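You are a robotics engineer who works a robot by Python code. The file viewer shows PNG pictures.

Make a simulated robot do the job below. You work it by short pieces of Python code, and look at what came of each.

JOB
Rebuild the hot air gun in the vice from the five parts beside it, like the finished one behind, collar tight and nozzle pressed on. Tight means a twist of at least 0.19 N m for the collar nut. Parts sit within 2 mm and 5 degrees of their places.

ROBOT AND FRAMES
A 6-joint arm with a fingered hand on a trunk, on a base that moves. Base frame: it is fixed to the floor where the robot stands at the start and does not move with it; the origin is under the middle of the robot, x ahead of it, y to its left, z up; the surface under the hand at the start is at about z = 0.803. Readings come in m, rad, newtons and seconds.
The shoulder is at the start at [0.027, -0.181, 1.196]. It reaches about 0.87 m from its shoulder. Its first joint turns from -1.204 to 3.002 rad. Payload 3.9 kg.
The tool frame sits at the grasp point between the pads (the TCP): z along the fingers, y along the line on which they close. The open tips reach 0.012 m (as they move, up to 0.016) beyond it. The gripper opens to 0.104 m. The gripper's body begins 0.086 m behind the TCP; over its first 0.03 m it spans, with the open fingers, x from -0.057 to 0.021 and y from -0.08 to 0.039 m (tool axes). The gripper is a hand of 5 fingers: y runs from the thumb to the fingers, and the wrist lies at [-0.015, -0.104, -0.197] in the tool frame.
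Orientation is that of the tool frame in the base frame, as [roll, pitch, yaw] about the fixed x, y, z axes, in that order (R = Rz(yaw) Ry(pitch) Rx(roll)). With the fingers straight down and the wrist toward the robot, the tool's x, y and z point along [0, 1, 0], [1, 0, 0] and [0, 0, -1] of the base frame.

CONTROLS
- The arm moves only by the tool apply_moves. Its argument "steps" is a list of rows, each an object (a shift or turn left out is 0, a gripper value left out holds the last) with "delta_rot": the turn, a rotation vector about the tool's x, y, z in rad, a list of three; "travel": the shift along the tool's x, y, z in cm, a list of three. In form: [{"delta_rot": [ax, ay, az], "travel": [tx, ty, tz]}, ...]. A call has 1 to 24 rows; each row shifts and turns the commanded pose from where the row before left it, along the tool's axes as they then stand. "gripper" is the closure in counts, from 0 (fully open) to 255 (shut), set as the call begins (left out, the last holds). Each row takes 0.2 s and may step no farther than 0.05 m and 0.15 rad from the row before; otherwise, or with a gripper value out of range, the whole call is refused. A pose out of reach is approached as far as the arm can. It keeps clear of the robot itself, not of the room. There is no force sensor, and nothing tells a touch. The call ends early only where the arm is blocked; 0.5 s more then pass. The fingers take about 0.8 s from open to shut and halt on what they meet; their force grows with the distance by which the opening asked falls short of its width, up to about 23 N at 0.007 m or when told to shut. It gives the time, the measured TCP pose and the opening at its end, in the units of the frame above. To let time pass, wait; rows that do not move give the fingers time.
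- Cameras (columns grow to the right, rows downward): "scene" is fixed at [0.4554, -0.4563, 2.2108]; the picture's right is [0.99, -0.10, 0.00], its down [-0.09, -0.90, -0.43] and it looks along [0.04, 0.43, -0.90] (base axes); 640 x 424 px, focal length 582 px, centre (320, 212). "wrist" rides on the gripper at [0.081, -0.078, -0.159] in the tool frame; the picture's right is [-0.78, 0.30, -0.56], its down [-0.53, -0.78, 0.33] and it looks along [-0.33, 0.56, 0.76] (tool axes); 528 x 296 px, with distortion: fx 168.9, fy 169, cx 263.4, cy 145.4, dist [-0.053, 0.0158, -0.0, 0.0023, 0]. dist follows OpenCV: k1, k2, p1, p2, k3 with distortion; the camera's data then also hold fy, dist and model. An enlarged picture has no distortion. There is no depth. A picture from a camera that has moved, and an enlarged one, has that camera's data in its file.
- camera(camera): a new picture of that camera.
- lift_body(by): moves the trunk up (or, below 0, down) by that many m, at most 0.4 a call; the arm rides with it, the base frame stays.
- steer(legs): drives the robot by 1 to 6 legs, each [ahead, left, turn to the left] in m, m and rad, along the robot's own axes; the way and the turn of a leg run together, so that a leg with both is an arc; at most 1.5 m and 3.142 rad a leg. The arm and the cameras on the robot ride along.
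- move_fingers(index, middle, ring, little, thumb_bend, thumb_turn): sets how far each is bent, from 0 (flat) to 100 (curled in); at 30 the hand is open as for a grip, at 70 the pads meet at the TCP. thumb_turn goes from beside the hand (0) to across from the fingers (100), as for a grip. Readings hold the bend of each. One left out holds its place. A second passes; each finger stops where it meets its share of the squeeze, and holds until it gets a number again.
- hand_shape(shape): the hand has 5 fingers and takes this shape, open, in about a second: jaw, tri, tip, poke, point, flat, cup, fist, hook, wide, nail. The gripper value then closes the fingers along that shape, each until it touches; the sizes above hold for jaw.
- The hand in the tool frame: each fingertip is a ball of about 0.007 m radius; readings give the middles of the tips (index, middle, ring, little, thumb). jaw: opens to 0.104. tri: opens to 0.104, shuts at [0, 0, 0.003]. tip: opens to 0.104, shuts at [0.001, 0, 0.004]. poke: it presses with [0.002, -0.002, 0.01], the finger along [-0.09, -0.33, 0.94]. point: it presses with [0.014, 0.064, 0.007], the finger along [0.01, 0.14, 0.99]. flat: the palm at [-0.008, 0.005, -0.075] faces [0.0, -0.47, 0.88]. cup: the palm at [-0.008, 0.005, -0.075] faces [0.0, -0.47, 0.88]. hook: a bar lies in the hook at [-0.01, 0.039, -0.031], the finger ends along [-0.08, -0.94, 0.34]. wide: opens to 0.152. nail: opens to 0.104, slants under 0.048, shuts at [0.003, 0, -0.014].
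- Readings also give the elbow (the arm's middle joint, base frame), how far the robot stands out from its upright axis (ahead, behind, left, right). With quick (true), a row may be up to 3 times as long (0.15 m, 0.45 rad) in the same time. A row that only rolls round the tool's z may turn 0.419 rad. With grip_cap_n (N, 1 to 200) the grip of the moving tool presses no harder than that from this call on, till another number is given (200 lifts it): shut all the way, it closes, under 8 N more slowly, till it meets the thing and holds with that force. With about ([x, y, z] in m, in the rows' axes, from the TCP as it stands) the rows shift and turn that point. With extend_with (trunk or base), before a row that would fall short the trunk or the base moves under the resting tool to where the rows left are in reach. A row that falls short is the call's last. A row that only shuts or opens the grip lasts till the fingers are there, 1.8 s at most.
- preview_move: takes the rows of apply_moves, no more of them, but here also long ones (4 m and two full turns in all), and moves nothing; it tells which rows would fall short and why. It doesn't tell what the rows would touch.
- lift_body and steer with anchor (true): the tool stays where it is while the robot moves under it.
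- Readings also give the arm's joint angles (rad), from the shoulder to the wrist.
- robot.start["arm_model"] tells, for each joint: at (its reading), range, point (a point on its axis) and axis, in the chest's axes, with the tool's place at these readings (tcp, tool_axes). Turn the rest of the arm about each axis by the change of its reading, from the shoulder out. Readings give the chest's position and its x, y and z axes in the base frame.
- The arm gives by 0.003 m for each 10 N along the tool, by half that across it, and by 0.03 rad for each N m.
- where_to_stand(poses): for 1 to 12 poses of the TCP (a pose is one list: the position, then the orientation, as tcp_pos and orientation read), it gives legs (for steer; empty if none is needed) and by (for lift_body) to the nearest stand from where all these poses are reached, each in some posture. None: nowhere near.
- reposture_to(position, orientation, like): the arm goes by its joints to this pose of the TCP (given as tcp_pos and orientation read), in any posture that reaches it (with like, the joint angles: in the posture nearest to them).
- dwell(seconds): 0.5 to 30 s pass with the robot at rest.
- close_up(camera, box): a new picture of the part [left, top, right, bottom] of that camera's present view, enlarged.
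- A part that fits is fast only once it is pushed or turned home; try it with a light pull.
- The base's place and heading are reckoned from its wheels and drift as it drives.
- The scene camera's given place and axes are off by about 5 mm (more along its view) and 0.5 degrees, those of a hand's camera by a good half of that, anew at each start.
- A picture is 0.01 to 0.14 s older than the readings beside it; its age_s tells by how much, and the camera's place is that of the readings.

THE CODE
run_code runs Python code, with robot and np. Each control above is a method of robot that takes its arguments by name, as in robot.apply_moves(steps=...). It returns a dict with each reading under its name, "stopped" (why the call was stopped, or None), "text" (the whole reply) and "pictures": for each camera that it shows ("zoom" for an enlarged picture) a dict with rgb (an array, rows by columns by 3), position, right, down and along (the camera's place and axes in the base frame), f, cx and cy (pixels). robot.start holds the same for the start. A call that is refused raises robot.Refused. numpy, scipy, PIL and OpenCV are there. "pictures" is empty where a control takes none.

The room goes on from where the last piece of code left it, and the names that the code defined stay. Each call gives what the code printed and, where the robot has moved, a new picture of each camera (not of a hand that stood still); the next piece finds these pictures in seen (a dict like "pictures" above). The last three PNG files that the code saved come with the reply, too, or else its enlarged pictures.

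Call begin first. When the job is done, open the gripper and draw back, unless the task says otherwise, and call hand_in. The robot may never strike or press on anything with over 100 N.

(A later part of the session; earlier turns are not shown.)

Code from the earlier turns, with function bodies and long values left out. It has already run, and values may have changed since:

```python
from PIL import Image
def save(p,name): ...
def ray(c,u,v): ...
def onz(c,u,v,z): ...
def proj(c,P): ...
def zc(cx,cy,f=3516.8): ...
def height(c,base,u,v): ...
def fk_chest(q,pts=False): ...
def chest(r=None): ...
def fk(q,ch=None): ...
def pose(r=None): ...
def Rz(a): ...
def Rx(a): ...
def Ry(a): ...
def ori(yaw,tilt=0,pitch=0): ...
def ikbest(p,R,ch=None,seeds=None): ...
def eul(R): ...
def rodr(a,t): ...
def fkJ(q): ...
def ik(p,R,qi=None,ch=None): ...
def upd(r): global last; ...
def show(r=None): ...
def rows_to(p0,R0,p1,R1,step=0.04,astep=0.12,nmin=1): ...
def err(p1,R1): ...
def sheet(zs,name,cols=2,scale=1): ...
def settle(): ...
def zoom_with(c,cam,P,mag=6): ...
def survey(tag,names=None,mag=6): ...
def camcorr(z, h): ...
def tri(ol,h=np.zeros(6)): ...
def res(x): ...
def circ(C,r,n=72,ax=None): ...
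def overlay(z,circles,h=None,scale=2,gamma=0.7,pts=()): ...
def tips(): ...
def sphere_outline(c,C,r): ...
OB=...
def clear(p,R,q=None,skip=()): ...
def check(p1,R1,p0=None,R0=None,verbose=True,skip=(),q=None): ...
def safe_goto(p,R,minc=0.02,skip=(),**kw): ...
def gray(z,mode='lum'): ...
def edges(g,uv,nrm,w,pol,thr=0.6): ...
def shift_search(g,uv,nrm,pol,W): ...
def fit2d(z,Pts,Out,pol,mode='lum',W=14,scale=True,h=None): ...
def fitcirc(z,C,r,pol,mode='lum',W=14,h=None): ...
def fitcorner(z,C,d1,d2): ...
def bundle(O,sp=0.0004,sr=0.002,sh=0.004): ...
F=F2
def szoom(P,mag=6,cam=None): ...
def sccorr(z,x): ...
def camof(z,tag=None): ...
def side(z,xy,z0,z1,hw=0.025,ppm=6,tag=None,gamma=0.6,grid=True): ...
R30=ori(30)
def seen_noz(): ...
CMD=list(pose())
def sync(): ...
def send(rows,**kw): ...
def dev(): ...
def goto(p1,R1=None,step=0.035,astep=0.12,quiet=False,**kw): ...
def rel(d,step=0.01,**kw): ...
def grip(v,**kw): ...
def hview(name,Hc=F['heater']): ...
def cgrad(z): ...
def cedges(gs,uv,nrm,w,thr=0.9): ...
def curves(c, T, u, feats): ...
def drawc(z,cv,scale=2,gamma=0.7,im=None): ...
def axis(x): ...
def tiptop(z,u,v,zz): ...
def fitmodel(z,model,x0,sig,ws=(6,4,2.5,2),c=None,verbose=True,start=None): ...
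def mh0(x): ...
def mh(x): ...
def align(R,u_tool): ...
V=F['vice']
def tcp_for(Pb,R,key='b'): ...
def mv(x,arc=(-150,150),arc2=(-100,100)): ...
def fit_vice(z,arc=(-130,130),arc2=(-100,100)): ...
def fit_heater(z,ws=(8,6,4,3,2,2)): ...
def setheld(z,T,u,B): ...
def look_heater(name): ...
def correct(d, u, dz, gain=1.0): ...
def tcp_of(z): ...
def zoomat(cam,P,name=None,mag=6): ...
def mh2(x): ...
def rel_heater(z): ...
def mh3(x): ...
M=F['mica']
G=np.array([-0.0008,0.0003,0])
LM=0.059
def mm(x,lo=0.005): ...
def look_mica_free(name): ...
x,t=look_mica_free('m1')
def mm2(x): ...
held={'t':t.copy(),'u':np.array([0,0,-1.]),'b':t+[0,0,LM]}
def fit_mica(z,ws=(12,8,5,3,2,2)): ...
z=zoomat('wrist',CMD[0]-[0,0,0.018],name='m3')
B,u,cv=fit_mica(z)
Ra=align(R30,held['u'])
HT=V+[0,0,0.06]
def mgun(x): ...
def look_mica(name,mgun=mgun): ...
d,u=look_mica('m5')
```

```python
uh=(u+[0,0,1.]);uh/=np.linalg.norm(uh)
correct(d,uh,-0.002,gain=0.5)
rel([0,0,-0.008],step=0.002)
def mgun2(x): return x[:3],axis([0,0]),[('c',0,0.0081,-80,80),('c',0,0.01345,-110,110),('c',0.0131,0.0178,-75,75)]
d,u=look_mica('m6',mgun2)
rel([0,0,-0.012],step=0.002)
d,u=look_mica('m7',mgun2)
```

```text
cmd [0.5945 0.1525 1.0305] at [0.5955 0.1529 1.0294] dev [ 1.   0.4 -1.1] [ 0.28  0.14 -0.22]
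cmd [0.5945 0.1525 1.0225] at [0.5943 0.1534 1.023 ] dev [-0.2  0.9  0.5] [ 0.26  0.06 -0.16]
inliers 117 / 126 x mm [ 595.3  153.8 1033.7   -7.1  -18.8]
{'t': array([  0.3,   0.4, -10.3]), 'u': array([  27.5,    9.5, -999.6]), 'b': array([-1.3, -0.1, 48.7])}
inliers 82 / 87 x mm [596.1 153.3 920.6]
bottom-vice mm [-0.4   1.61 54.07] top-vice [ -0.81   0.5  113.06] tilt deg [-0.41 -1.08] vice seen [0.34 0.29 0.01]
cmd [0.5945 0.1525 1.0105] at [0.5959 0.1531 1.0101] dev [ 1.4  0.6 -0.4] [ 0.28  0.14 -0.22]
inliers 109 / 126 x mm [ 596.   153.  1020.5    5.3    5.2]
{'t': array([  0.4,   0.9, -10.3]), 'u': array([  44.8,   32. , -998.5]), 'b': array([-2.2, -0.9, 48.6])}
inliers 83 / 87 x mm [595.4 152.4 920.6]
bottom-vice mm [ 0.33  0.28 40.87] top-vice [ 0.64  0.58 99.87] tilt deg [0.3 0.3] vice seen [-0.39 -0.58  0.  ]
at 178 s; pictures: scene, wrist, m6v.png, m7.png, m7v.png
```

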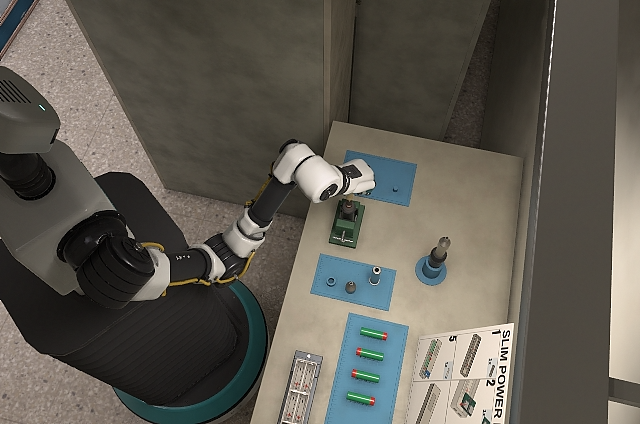

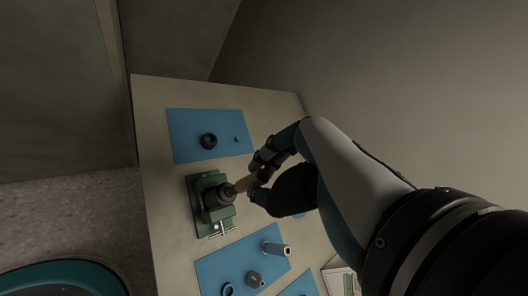

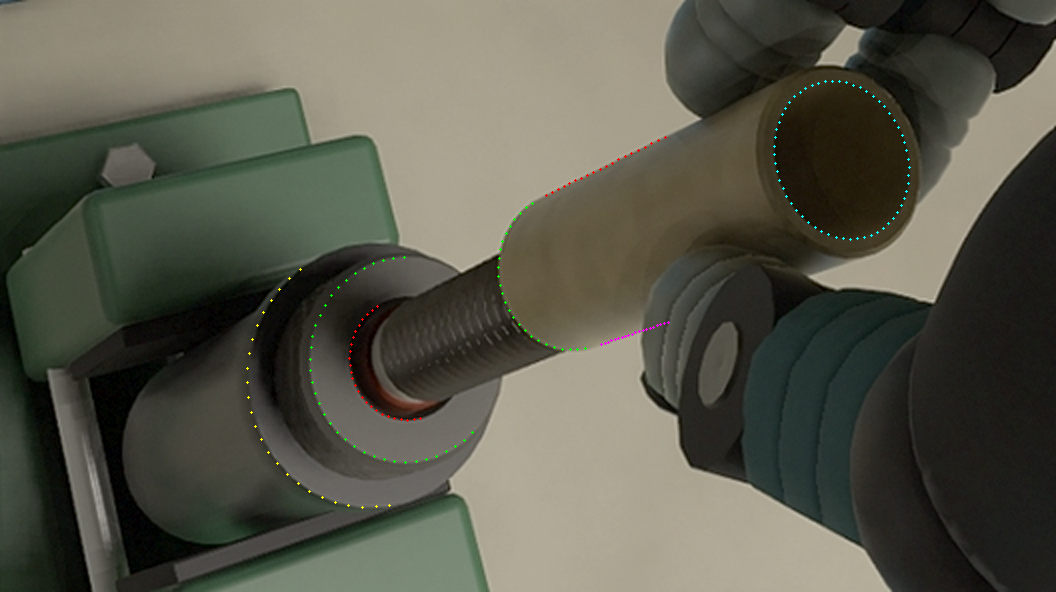

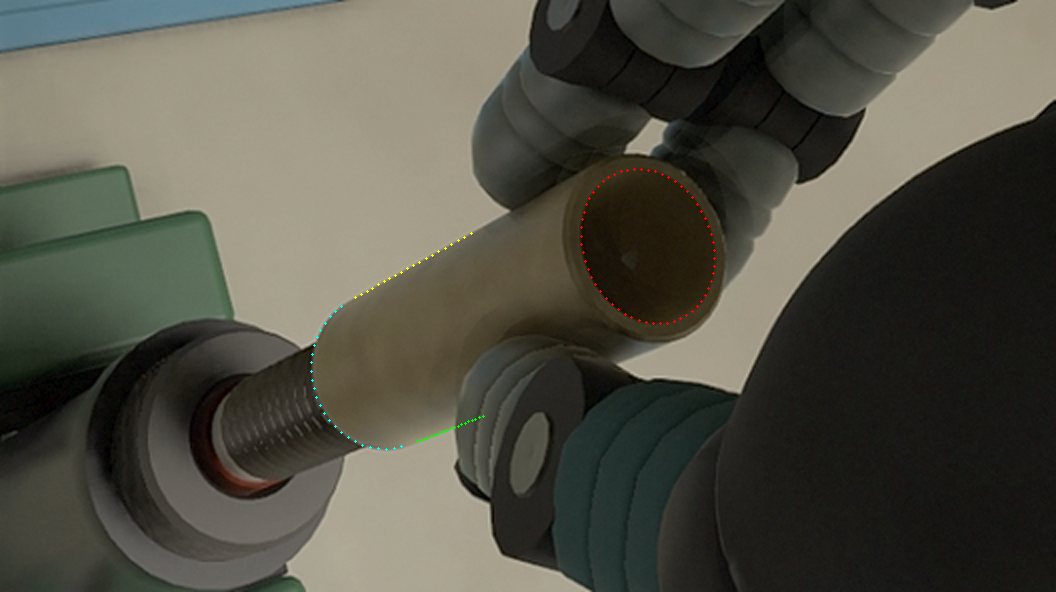

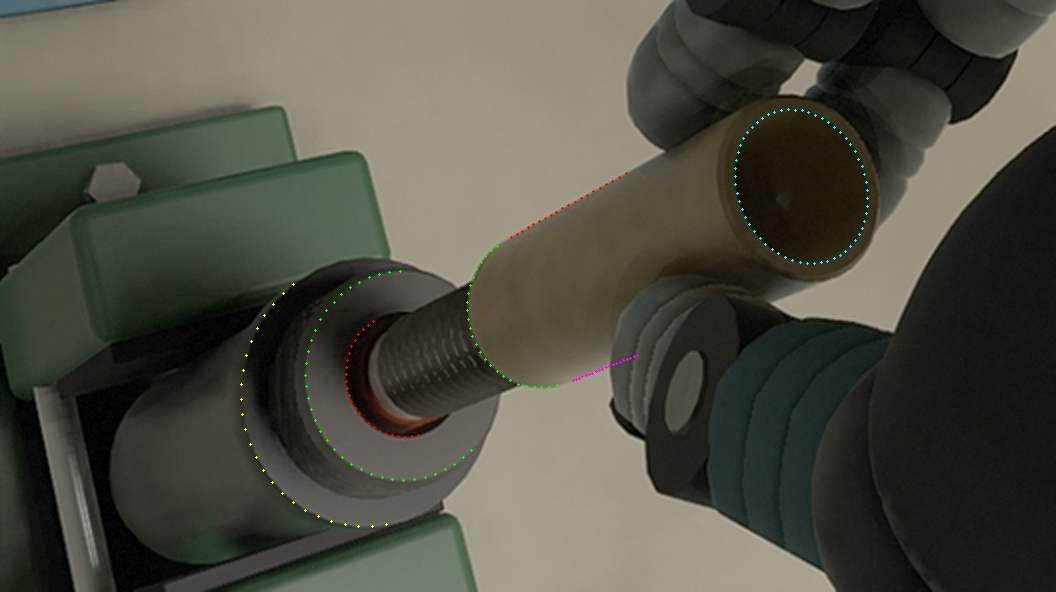

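```python
for i in range(3):
    rel([0,0,-0.011],step=0.003)
    if dev()[0][2]>2.5: break
def mgun3(x): return x[:3],axis([0,0]),[('c',0,0.01345,-110,110),('c',0.0131,0.0178,-75,75)]
d,u=look_mica('m8',mgun3)
```

```text
cmd [0.5945 0.1525 0.9995] at [0.595  0.1531 0.9992] dev [ 0.5  0.6 -0.3] [ 0.28  0.14 -0.22]
cmd [0.5945 0.1525 0.9885] at [0.5951 0.1536 0.9895] dev [0.6 1.1 1. ] [ 0.26  0.06 -0.22]
cmd [0.5945 0.1525 0.9775] at [0.5959 0.1534 0.9775] dev [1.4 0.9 0. ] [ 0.28  0.14 -0.22]
inliers 112 / 126 x mm [596.2 153.8 988.9  -0.3  -6.3]
{'t': array([  0.3,   0.8, -10.4]), 'u': array([  35.6,   21.2, -999.1]), 'b': array([-1.8, -0.5, 48.6])}
inliers 45 / 61 x mm [596.4 153.7 920.6]
bottom-vice mm [-0.26  0.4   9.23] top-vice [-0.28  0.03 68.23] tilt deg [-0.01 -0.36] vice seen [0.65 0.77 0.  ]
at 181 s; pictures: scene, wrist, m8.png, m8v.png
```

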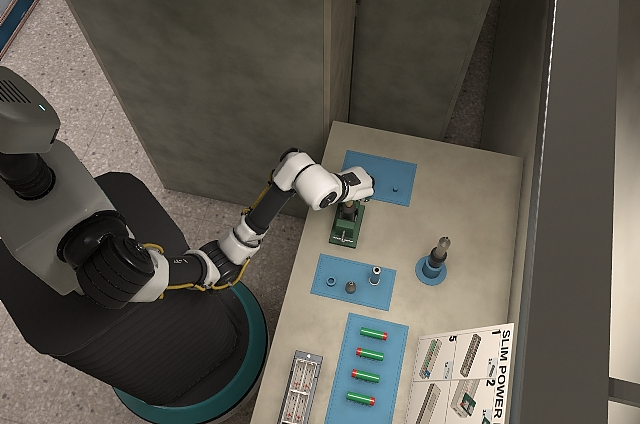

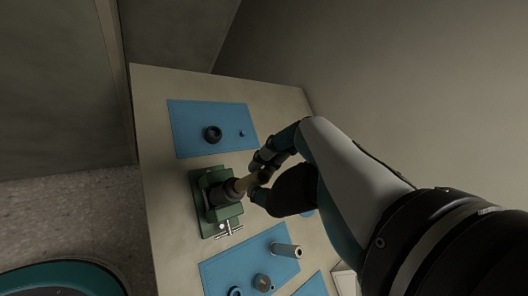

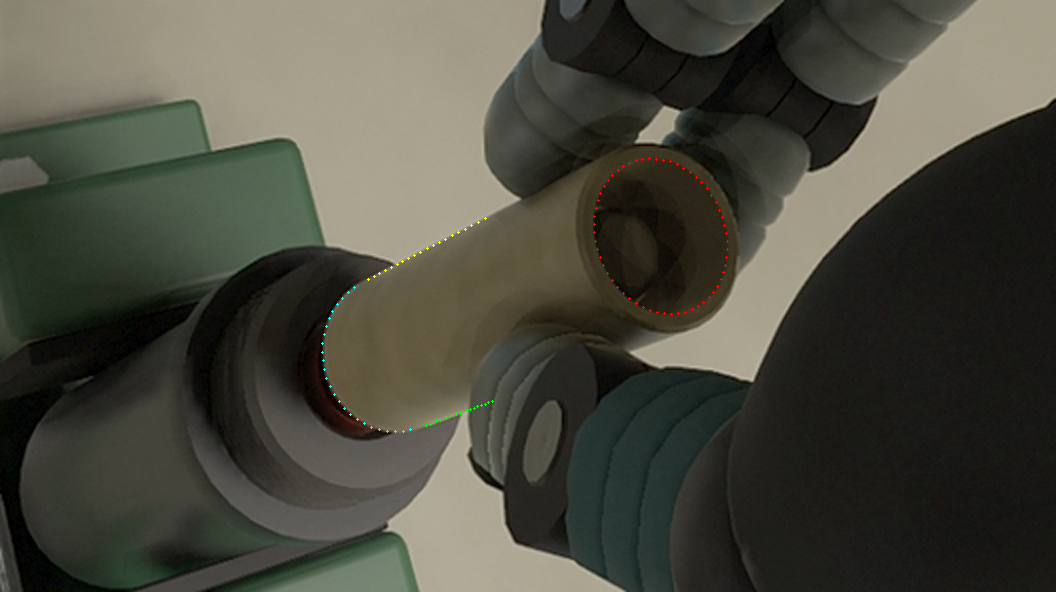

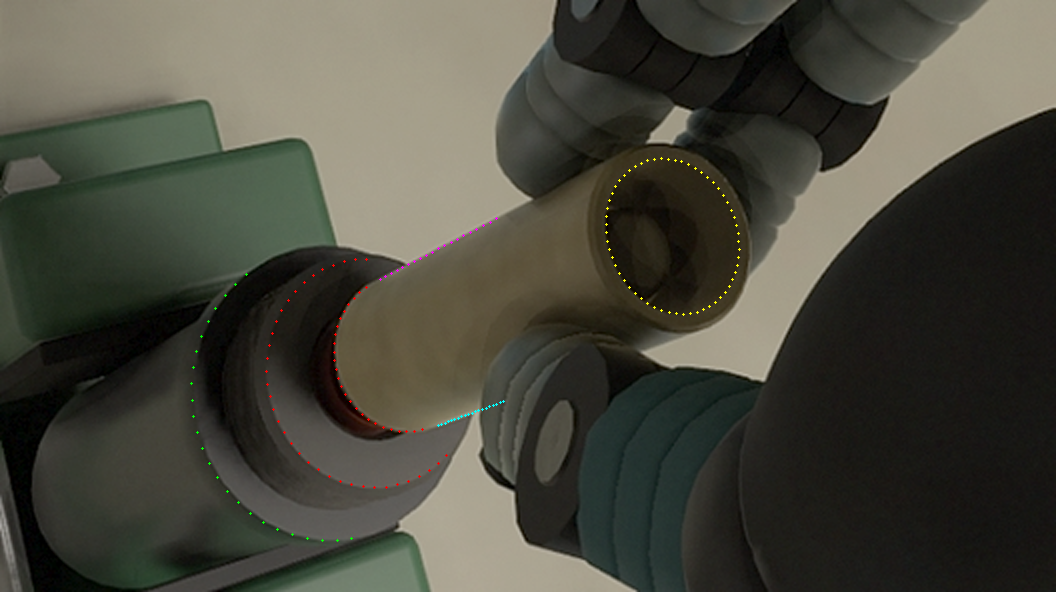

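```python
for i in range(5):
    rel([0,0,-0.0022],step=0.0012)
    if dev()[0][2]>2.2: break
d,u=look_mica('m9',mgun3)
```

```text
cmd [0.5945 0.1525 0.9753] at [0.5949 0.1527 0.9767] dev [0.4 0.2 1.4] [ 0.28  0.14 -0.22]
cmd [0.5945 0.1525 0.9731] at [0.5945 0.1535 0.9741] dev [0. 1. 1.] [ 0.28  0.14 -0.22]
cmd [0.5945 0.1525 0.9709] at [0.5938 0.1539 0.9721] dev [-0.7  1.4  1.2] [ 0.24 -0.01 -0.17]
cmd [0.5945 0.1525 0.9687] at [0.5953 0.1532 0.9689] dev [0.8 0.7 0.2] [ 0.2   0.16 -0.16]
cmd [0.5945 0.1525 0.9665] at [0.5953 0.1526 0.9687] dev [0.8 0.1 2.2] [ 0.26  0.06 -0.22]
inliers 118 / 126 x mm [596.7 153.4 978.    0.8   0.9]
{'t': array([  0.1,   0.9, -10.4]), 'u': array([  42.3,   26.4, -998.8]), 'b': array([-2.4, -0.6, 48.5])}
inliers 48 / 61 x mm [596.6 153.  920.6]
bottom-vice mm [-0.01  0.36 -1.65] top-vice [ 0.04  0.41 57.35] tilt deg [0.05 0.05] vice seen [ 0.83 -0.01  0.  ]
at 185 s; pictures: scene, wrist, m9.png, m9v.png
```

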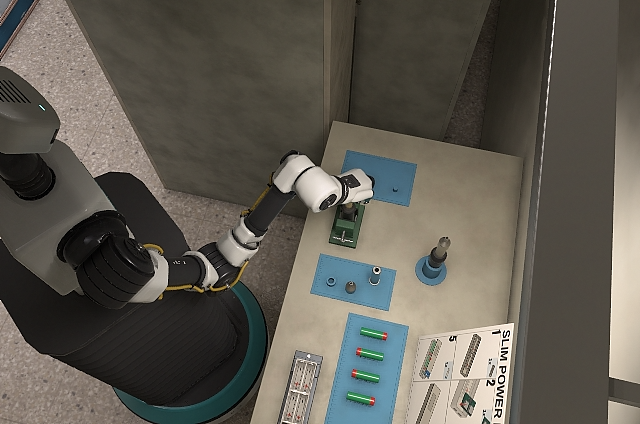

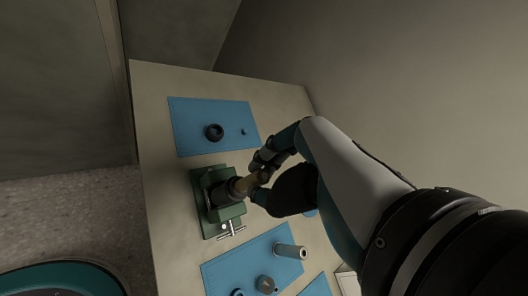

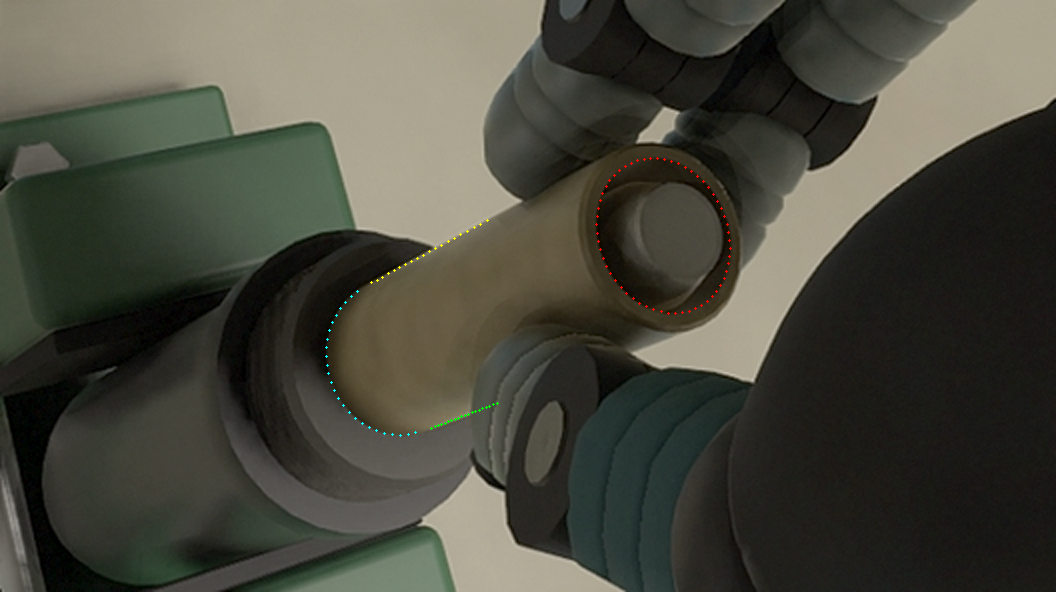

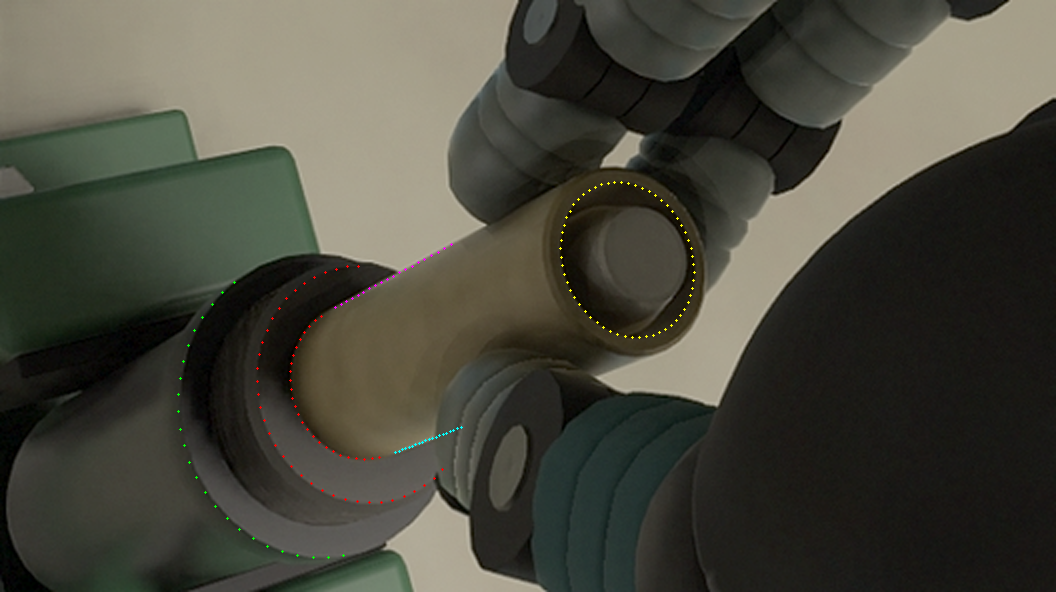

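```python
rel([0,0,0.001]); grip(155)
goto(CMD[0]+[0,0,0.05],None,step=0.01)
z=zoomat('wrist',V+[0,0,0.028],name='m10',mag=5.5)
Vs,cvv=fitmodel(z,mgun3,V,[.003,.003,.0002],ws=(8,5,3,2))
x,cv=fitmodel(z,mm,list(Vs+[0,0,0.059])+[0,0],[.0003,.0003,.003,.002,.002],ws=(8,5,3,2)); print((x[:3]-Vs)*1000,np.degrees(x[3:]))
Image.fromarray(drawc(z,cv+cvv)).save('a.png')
OB['gun']=([V[0],V[1]],0.009,0.981)
BT=F['barrel']; G=np.array([-0.0003,0.0003,0]); pb=np.r_[BT[:2],BT[2]-0.013]-R30@G
safe_goto([0.63,0.0,1.02],R30,minc=0.01)
check(pb,R30,skip=('barrel',))
safe_goto(pb+[0,0,0.04],R30,skip=('barrel',))
```

```text
cmd [0.5945 0.1525 0.9675] at [0.5956 0.1528 0.9689] dev [1.1 0.3 1.4] [ 0.31  0.09 -0.05]
opening 0.0395 [[8.7, 27.1, 3.8], [-8.5, 26.7, 3.6], [0.5, -28.7, 2.8]]
cmd [0.5945 0.1525 1.0175] at [0.5948 0.1534 1.0177] dev [0.3 0.9 0.2] [ 0.19 -0.04 -0.28]
inliers 59 / 61 x mm [595.8 153.8 920.6]
inliers 123 / 126 x mm [595.7 154.1 979.    0.6  -0.3]
[-0.0802  0.3719 58.3217] [ 0.0338 -0.016 ]
ik [ 0.25  0.72  0.    2.1   0.63 -1.58  0.38] err 0.0 clear 0.043 gun dq 0.08
cmd [0.63 0.   1.02] at [0.6286 0.001  1.0213] dev [-1.4  1.   1.3] [ 0.24  0.04 -0.08]
ik [ 0.1   0.53  0.    1.81  0.45 -1.22  0.17] err 0.0 clear 0.01 nozzle dq 0.05
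ik [ 0.13  0.59  0.    1.89  0.49 -1.32  0.23] err 0.0002 clear 0.032 model dq 0.04
cmd [ 0.6427 -0.0082  0.9086] at [ 0.6419 -0.0086  0.9091] dev [-0.8 -0.4  0.5] [ 0.3  -0.06 -0.08]
at 192 s; pictures: scene, wrist, a.png
```

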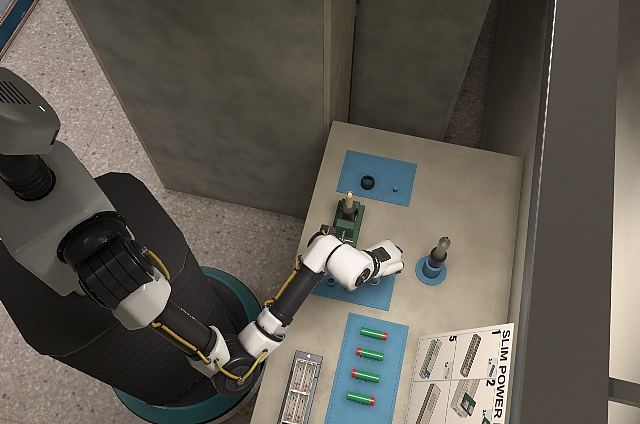

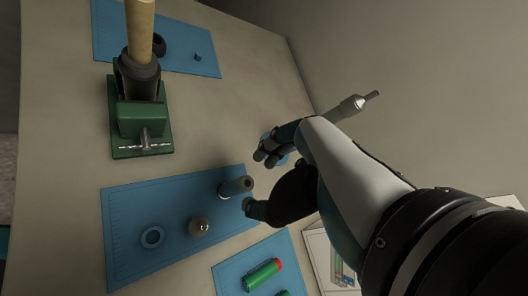

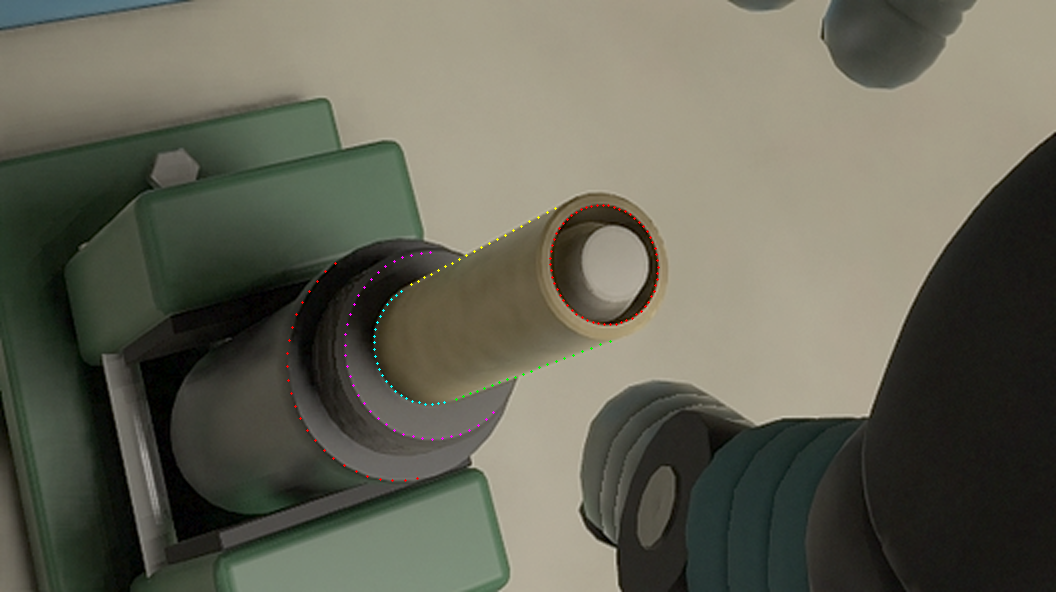

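```python
goto(pb+[0,0,0.018],R30,step=0.01); goto(pb,R30,step=0.007)
LB=0.0793
z=zoomat('wrist',BT-[0,0,0.035],name='b0',mag=5.3); p,R=z['tcp']
def mb0(x): return x[:3],axis([0,0]),[('c',0,0.005,-180,180),('c',0,x[3],-110,110),('l',0.006,0.07,x[4],1),('l',0.006,0.07,x[4],-1),('c',x[5],x[6],-90,90)]
xb,cv=fitmodel(z,mb0,list(BT)+[0.0094,0.0109,0.0785,0.0135],[.003,.003,.0002,.0005,.0005,.002,.0005],ws=(8,5,3,2))
Image.fromarray(drawc(z,cv)).save('a.png'); t=R.T@(xb[:3]-p); print(t*1000)
```

```text
cmd [ 0.6427 -0.0082  0.8866] at [ 0.6426 -0.0066  0.8874] dev [-0.1  1.6  0.8] [ 0.24  0.04 -0.08]
cmd [ 0.6427 -0.0082  0.8686] at [ 0.6431 -0.0072  0.8685] dev [ 0.4  1.  -0.1] [ 0.24  0.04 -0.08]
inliers 147 / 166 x mm [643.4  -7.6 881.6   9.8  11.   77.5  13.4]
[ -1.2948   0.9515 -11.6834]
at 194 s; pictures: scene, wrist, a.png
```

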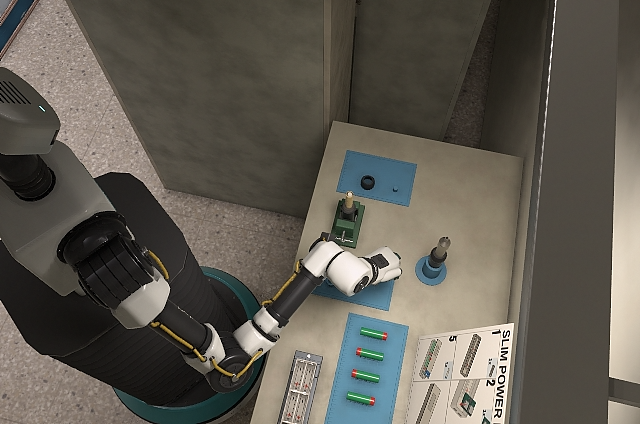

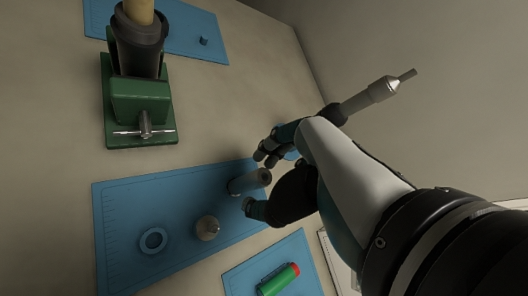

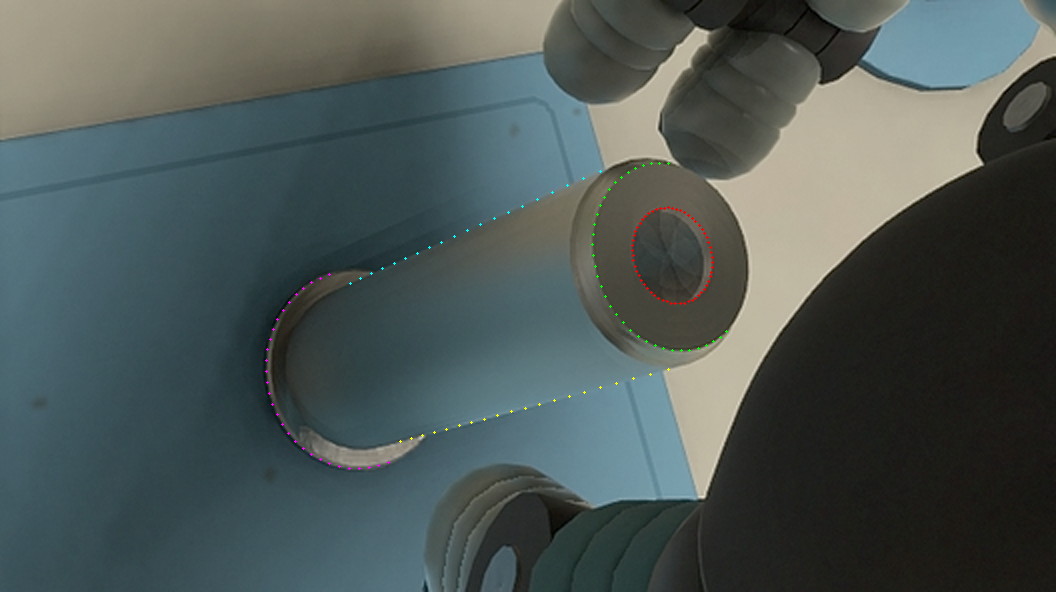

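```python
grip(255,grip_cap_n=4); upd(robot.dwell(seconds=0.7)); grip(255,grip_cap_n=13); upd(robot.dwell(seconds=0.5))
held={'t':np.array([t[0],t[1],-0.0125]),'u':np.array([0,0,-1.])}; held['b']=held['t']+[0,0,LB]
def mb(x): return x[:3],axis(x[3:5]),[('c',0,0.005,-180,180),('c',0,0.0098,-90,90),('l',0.05,0.072,0.011,1),('l',0.03,0.072,0.011,-1),('c',0.0775,0.0134,-95,95),('c',0.0775,0.011,-80,80)]
def fit_barrel(z,ws=(12,8,5,3,2,1.5)):
    p,R=z['tcp']; T0=p+R@held['t']; u0=R@held['u']; u0=u0/u0[2]
    x,cv=fitmodel(z,mb,list(T0)+list(u0[:2]),[.003,.003,.0002,.06,.06],ws=ws)
    u=axis(x[3:5]); B=x[:3]-u*LB; zt=held['t'][2]; setheld(z,x[:3],u,B); print({k:(v*1000).round(1) for k,v in held.items()}); held['t'][2]=zt; return B,u,cv
z=zoomat('wrist',BT-[0,0,0.035],name='b1',mag=5.3); B,u,cv=fit_barrel(z); Image.fromarray(drawc(z,cv)).save('a.png')
rel([0,0,0.025],step=0.005)
z=zoomat('wrist',BT-[0,0,0.01],name='b2',mag=5.3); B,u,cv=fit_barrel(z); Image.fromarray(drawc(z,cv)).save('b.png')
```

```text
opening 0.0125 [[9.1, 11.7, 4.9], [-9.0, 14.2, 4.5], [-1.1, -17.0, 3.0]]
opening 0.0105 [[9.7, 10.8, 5.1], [-9.9, 13.7, 3.6], [0.2, -16.4, 2.9]]
inliers 177 / 187 x mm [642.5  -8.6 882.6  -5.3  -1.2]
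{'t': array([ -1.7,  -0.4, -12.5]), 'u': array([    5.2,    -3. , -1000. ]), 'b': array([-2.1, -0.2, 66.8])}
cmd [ 0.6427 -0.0082  0.8936] at [ 0.6409 -0.0084  0.8935] dev [-1.8 -0.2 -0.1] [ 0.24  0.04 -0.08]
inliers 152 / 187 x mm [642.5  -8.6 906.3 -19.4  48.4]
{'t': array([ -1. ,  -0.1, -12.5]), 'u': array([  53.1,    8.4, -998.6]), 'b': array([-5.2, -0.7, 66.7])}
at 200 s; pictures: scene, wrist, a.png, b.png
```

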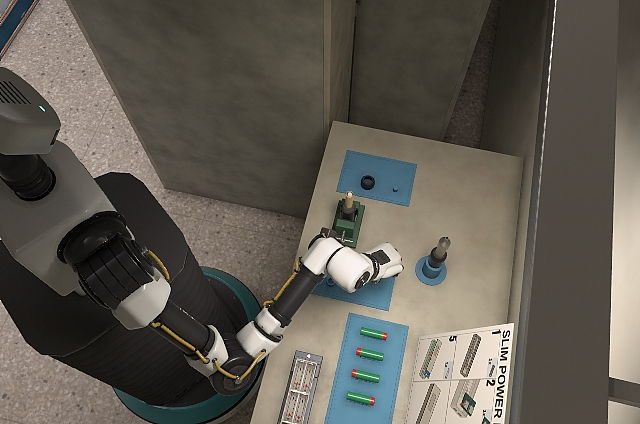

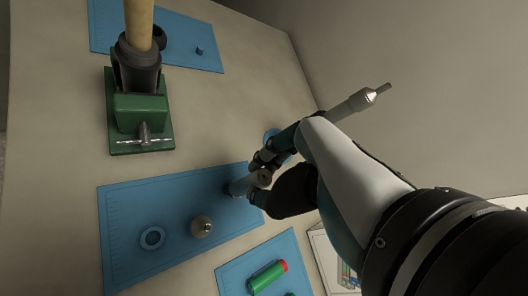

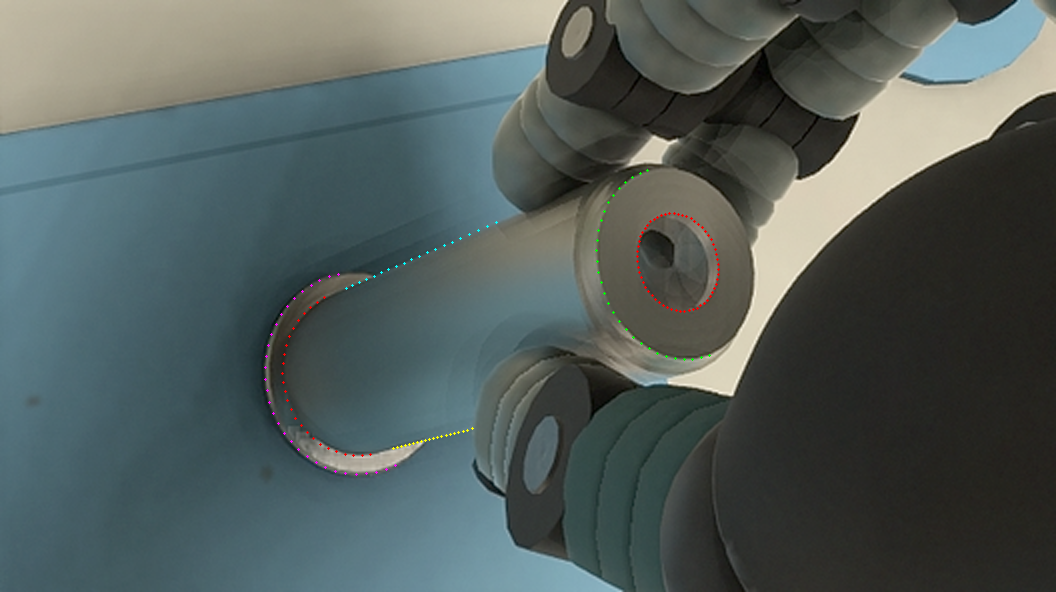

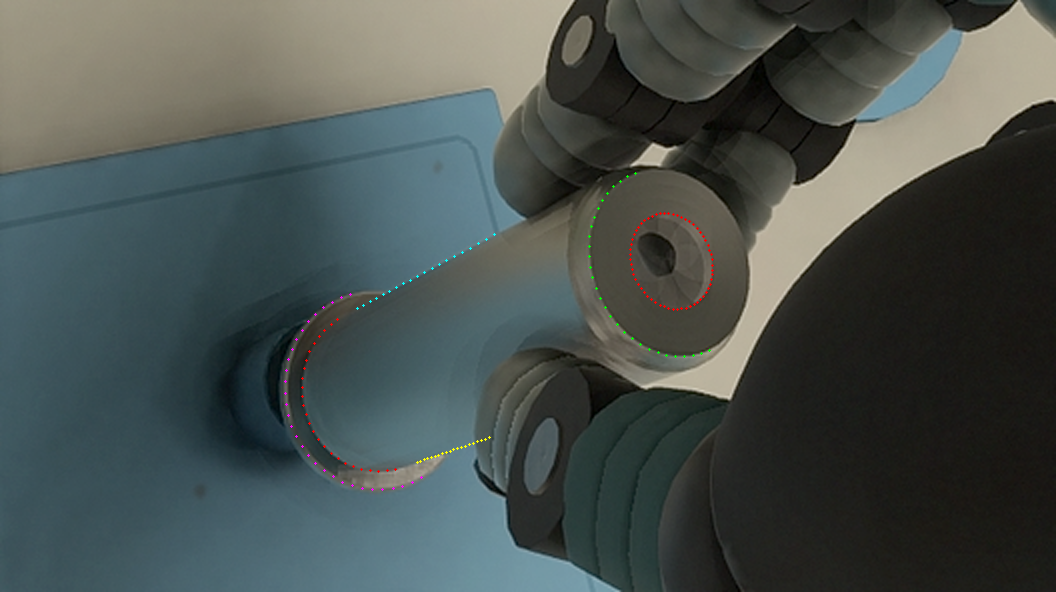

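```python
Ra=align(R30,held['u']); OB.pop('barrel')
check(tcp_for(HT+[0,0,0.015],Ra),Ra,p0=np.array([0.63,0.0,1.065]),R0=R30)
if safe_goto([0.63,0.0,1.065],R30,step=0.03):
    z=zoomat('wrist',CMD[0]-[0,0,0.02],name='b3',mag=5.3); B,u,cv=fit_barrel(z,ws=(8,5,3,2,1.5)); Ra=align(R30,held['u'])
    if safe_goto(tcp_for(HT+[0,0,0.016],Ra),Ra,step=0.02):
        goto(tcp_for(HT+[0,0,0.007],Ra),Ra,step=0.005)
def mgun4(x): return x[:3],axis([0,0]),[('c',0,0.0089,-80,80),('c',0,0.01345,-110,110),('c',0.0131,0.0178,-75,75),('l',-0.035,-0.004,0.0089,1),('l',-0.035,-0.004,0.0089,-1)]
def look_barrel(name,mgun=mgun4):
    z=zoomat('wrist',CMD[0]-[0,0,0.024],name=name,mag=5.5); B,u,cv=fit_barrel(z,ws=(10,6,4,2,1.5))
    z2=zoomat('wrist',V+[0,0,0.035],name=name+'v'); Vs,cv2_=fitmodel(z2,mgun,V,[.003,.003,.0002],ws=(8,5,3,2))
    p,R=z2['tcp']; B=p+R@held['b']; u=R@held['u']; T=B+u*LB
    print('bottom-vice mm',((B-Vs)*1000).round(2),'top-vice',((T-Vs)*1000).round(2),'tilt deg',np.degrees(u[:2]).round(2),'vice seen',((Vs-V)*1000).round(2),'tcp-cmd',((p-CMD[0])*1000).round(1))
    Image.fromarray(drawc(z,cv)).save(name+'.png'); Image.fromarray(drawc(z2,cv2_+curves(camof(z2),T,u,mb(np.zeros(5))[2]))).save(name+'v.png'); return B-Vs,u
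d,u=look_barrel('b4')
```

```text
ik [ 0.61 -0.03  0.    1.96 -0.02 -1.89  0.06] err 0.0 clear 0.074 model dq 0.46
ik [ 0.36  0.75  0.    2.12  0.69 -1.69  0.4 ] err 0.0002 clear 0.034 model dq 0.04
cmd [ 0.63  -0.     1.065] at [ 0.6286 -0.0001  1.0655] dev [-1.4 -0.1  0.5] [ 0.3  -0.06 -0.08]
inliers 170 / 187 x mm [ 629.9   -2.3 1078.9  -22.    23.4]
{'t': array([ -1.8,  -0.6, -12.5]), 'u': array([  34.1,   -4.6, -999.4]), 'b': array([-4.5, -0.2, 66.8])}
ik [ 0.62 -0.05  0.    1.94 -0.05 -1.91  0.04] err 0.0 clear 0.075 model dq 0.09
cmd [0.5951 0.1552 1.0635] at [0.5951 0.1553 1.0652] dev [0.  0.1 1.7] [-0.21 -0.32  0.03]
cmd [0.5951 0.1552 1.0545] at [0.595  0.1549 1.0572] dev [-0.1 -0.3  2.7] [-0.21 -0.32  0.03]
inliers 170 / 187 x mm [ 597.1  153.6 1069.     4.9   17.8]
{'t': array([ -1.9,  -0.1, -12.5]), 'u': array([  38.3,   11.7, -999.2]), 'b': array([-4.9, -1.1, 66.8])}
inliers 90 / 127 x mm [596.3 153.2 920.6]
bottom-vice mm [ 0.39 -1.06 69.07] top-vice [  0.78   0.35 148.35] tilt deg [0.28 1.02] vice seen [0.48 0.25 0.  ] tcp-cmd [1.  0.3 2. ]
at 205 s; pictures: scene, wrist, b4.png, b4v.png
```

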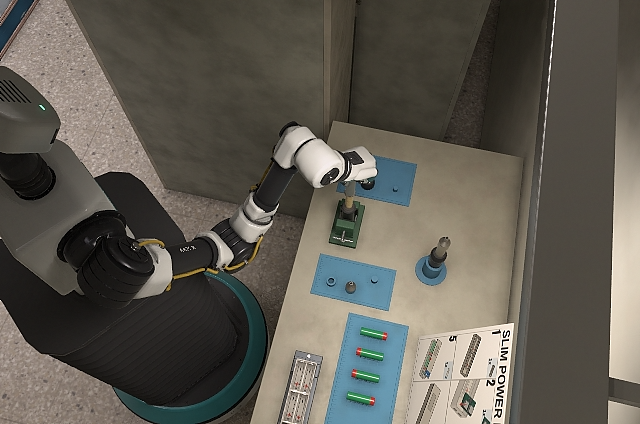

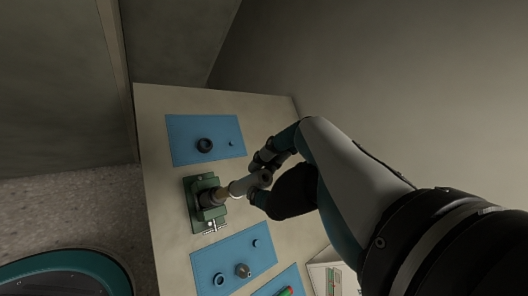

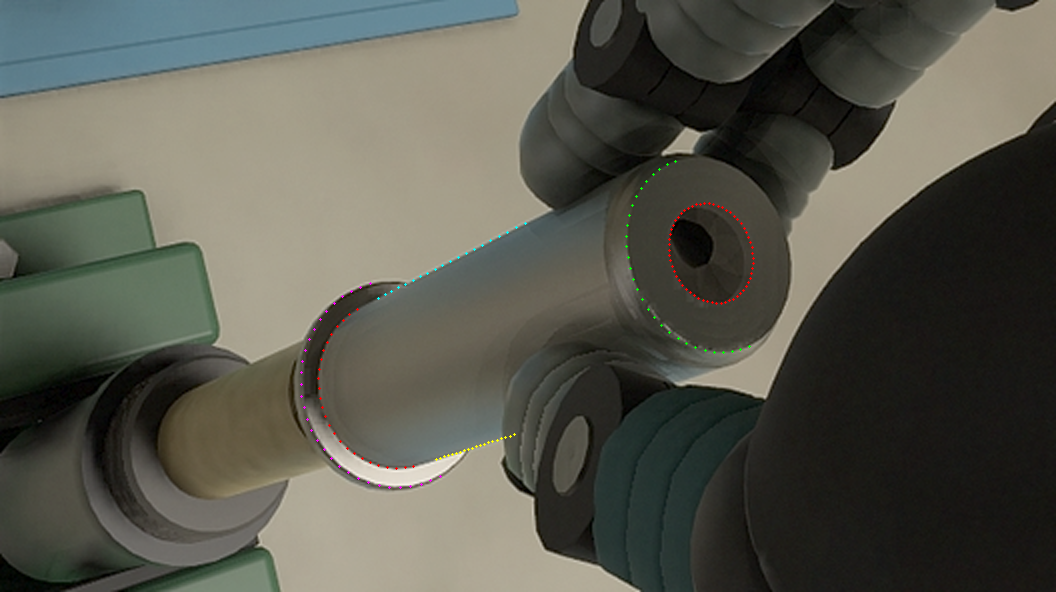

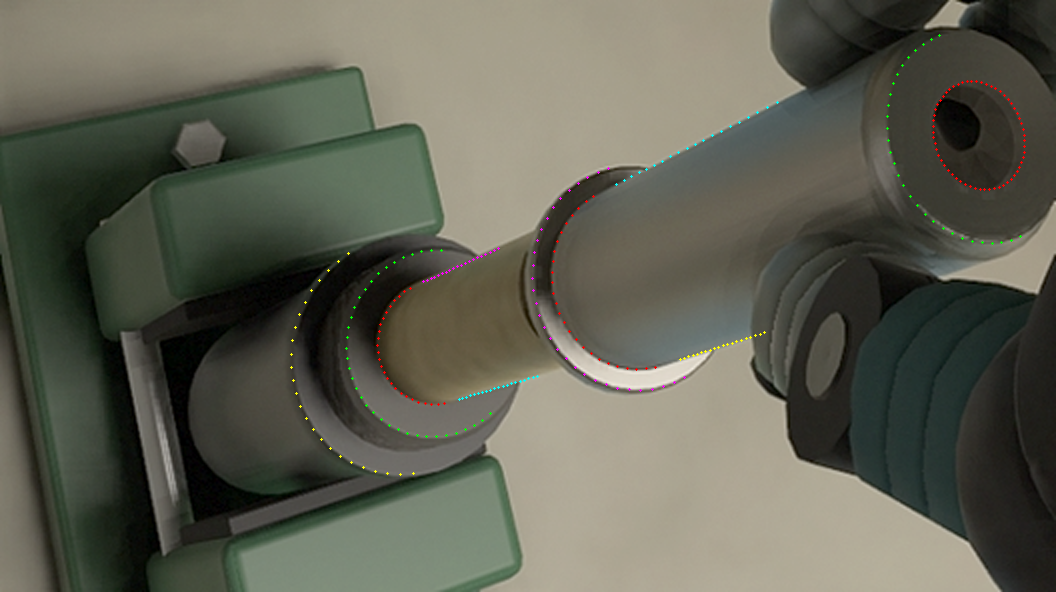

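```python
uh=(u+[0,0,1.]);uh/=np.linalg.norm(uh)
correct(d,uh,-0.006,gain=0.8)
d,u=look_barrel('b5')
```

```text
cmd [0.5946 0.1554 1.0485] at [0.5946 0.1563 1.0493] dev [-0.   0.9  0.8] [-0.36 -0.12 -0.14]
inliers 167 / 187 x mm [ 594.8  153.9 1061.7    6.7    8.4]
{'t': array([ -1.9,  -0.1, -12.5]), 'u': array([  38. ,   11.9, -999.2]), 'b': array([-4.9, -1.1, 66.8])}
inliers 86 / 127 x mm [594.5 154.  920.6]
bottom-vice mm [-0.21 -0.68 61.74] top-vice [  0.32  -0.02 141.03] tilt deg [0.38 0.48] vice seen [-1.29  1.   -0.  ] tcp-cmd [-0.8  0.6  0.7]
at 206 s; pictures: scene, wrist, b5.png, b5v.png
```

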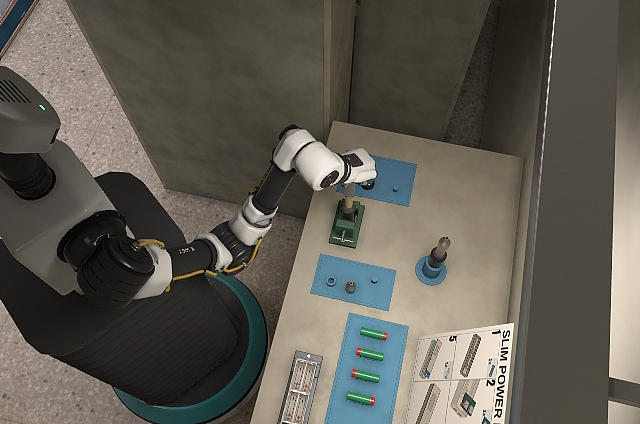

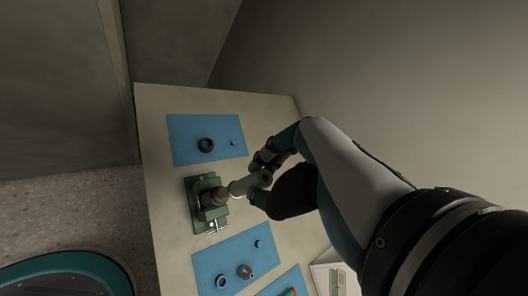

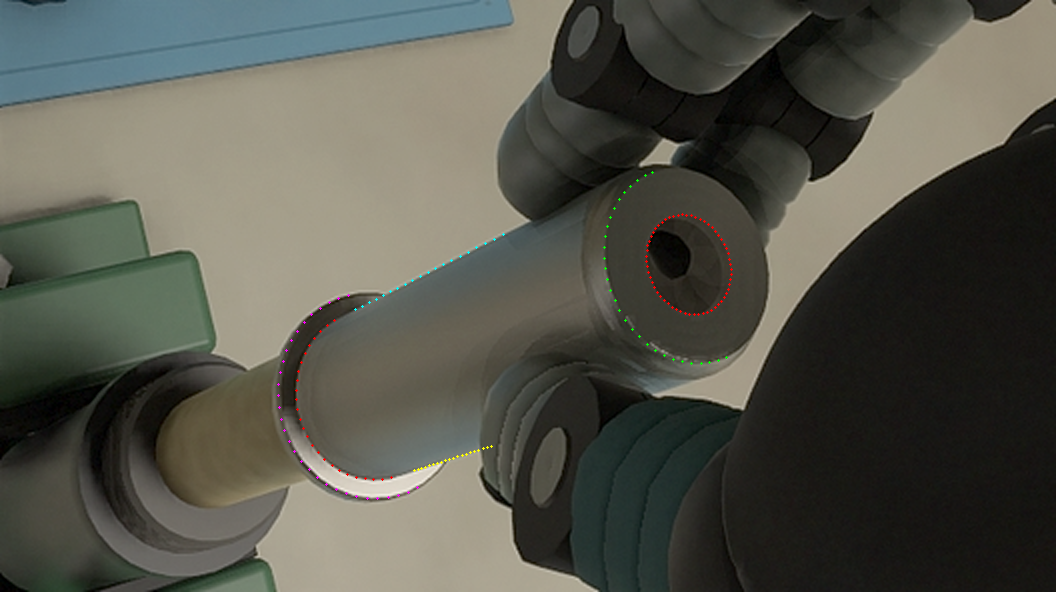

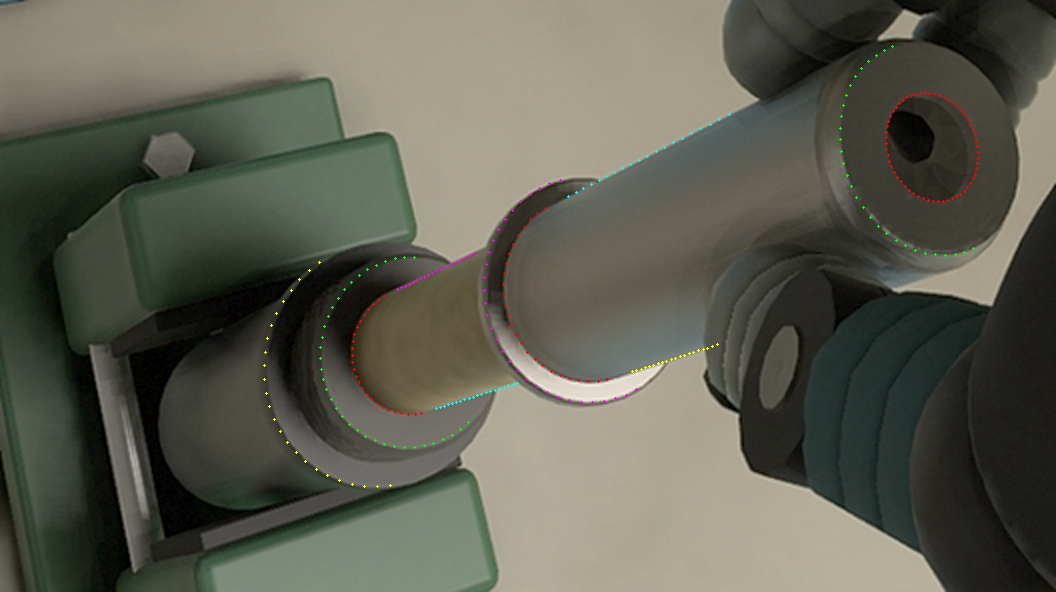

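```python
rel([0.0001,0.0007,-0.001]); rel([0,0,-0.003],step=0.001); rel([0,0,-0.003],step=0.001)
def mgun5(x): return x[:3],axis([0,0]),[('c',0,0.0089,-80,80),('c',0,0.01345,-100,100),('c',0.0131,0.0178,-75,75)]
d,u=look_barrel('b6',mgun5)
```

```text
cmd [0.5947 0.1561 1.0475] at [0.5952 0.1558 1.0478] dev [ 0.5 -0.3  0.3] [-0.34 -0.17 -0.03]
cmd [0.5947 0.1561 1.0445] at [0.5948 0.1563 1.0459] dev [0.1 0.2 1.4] [-0.26 -0.19 -0.21]
cmd [0.5947 0.1561 1.0415] at [0.592  0.1575 1.0448] dev [-2.7  1.4  3.3] [-0.23 -0.24  0.02]
inliers 174 / 187 x mm [ 595.6  153.9 1057.1   11.2    9.5]
{'t': array([ -2. ,   0.1, -12.5]), 'u': array([  36.7,   16.2, -999.2]), 'b': array([-4.9, -1.2, 66.8])}
inliers 67 / 84 x mm [595.9 152.4 920.6]
bottom-vice mm [-1.17  0.8  57.13] top-vice [ -0.28   1.56 136.42] tilt deg [0.64 0.54] vice seen [ 0.06 -0.6   0.  ] tcp-cmd [-0.4 -0.2  3.1]
at 209 s; pictures: scene, wrist, b6.png, b6v.png
```

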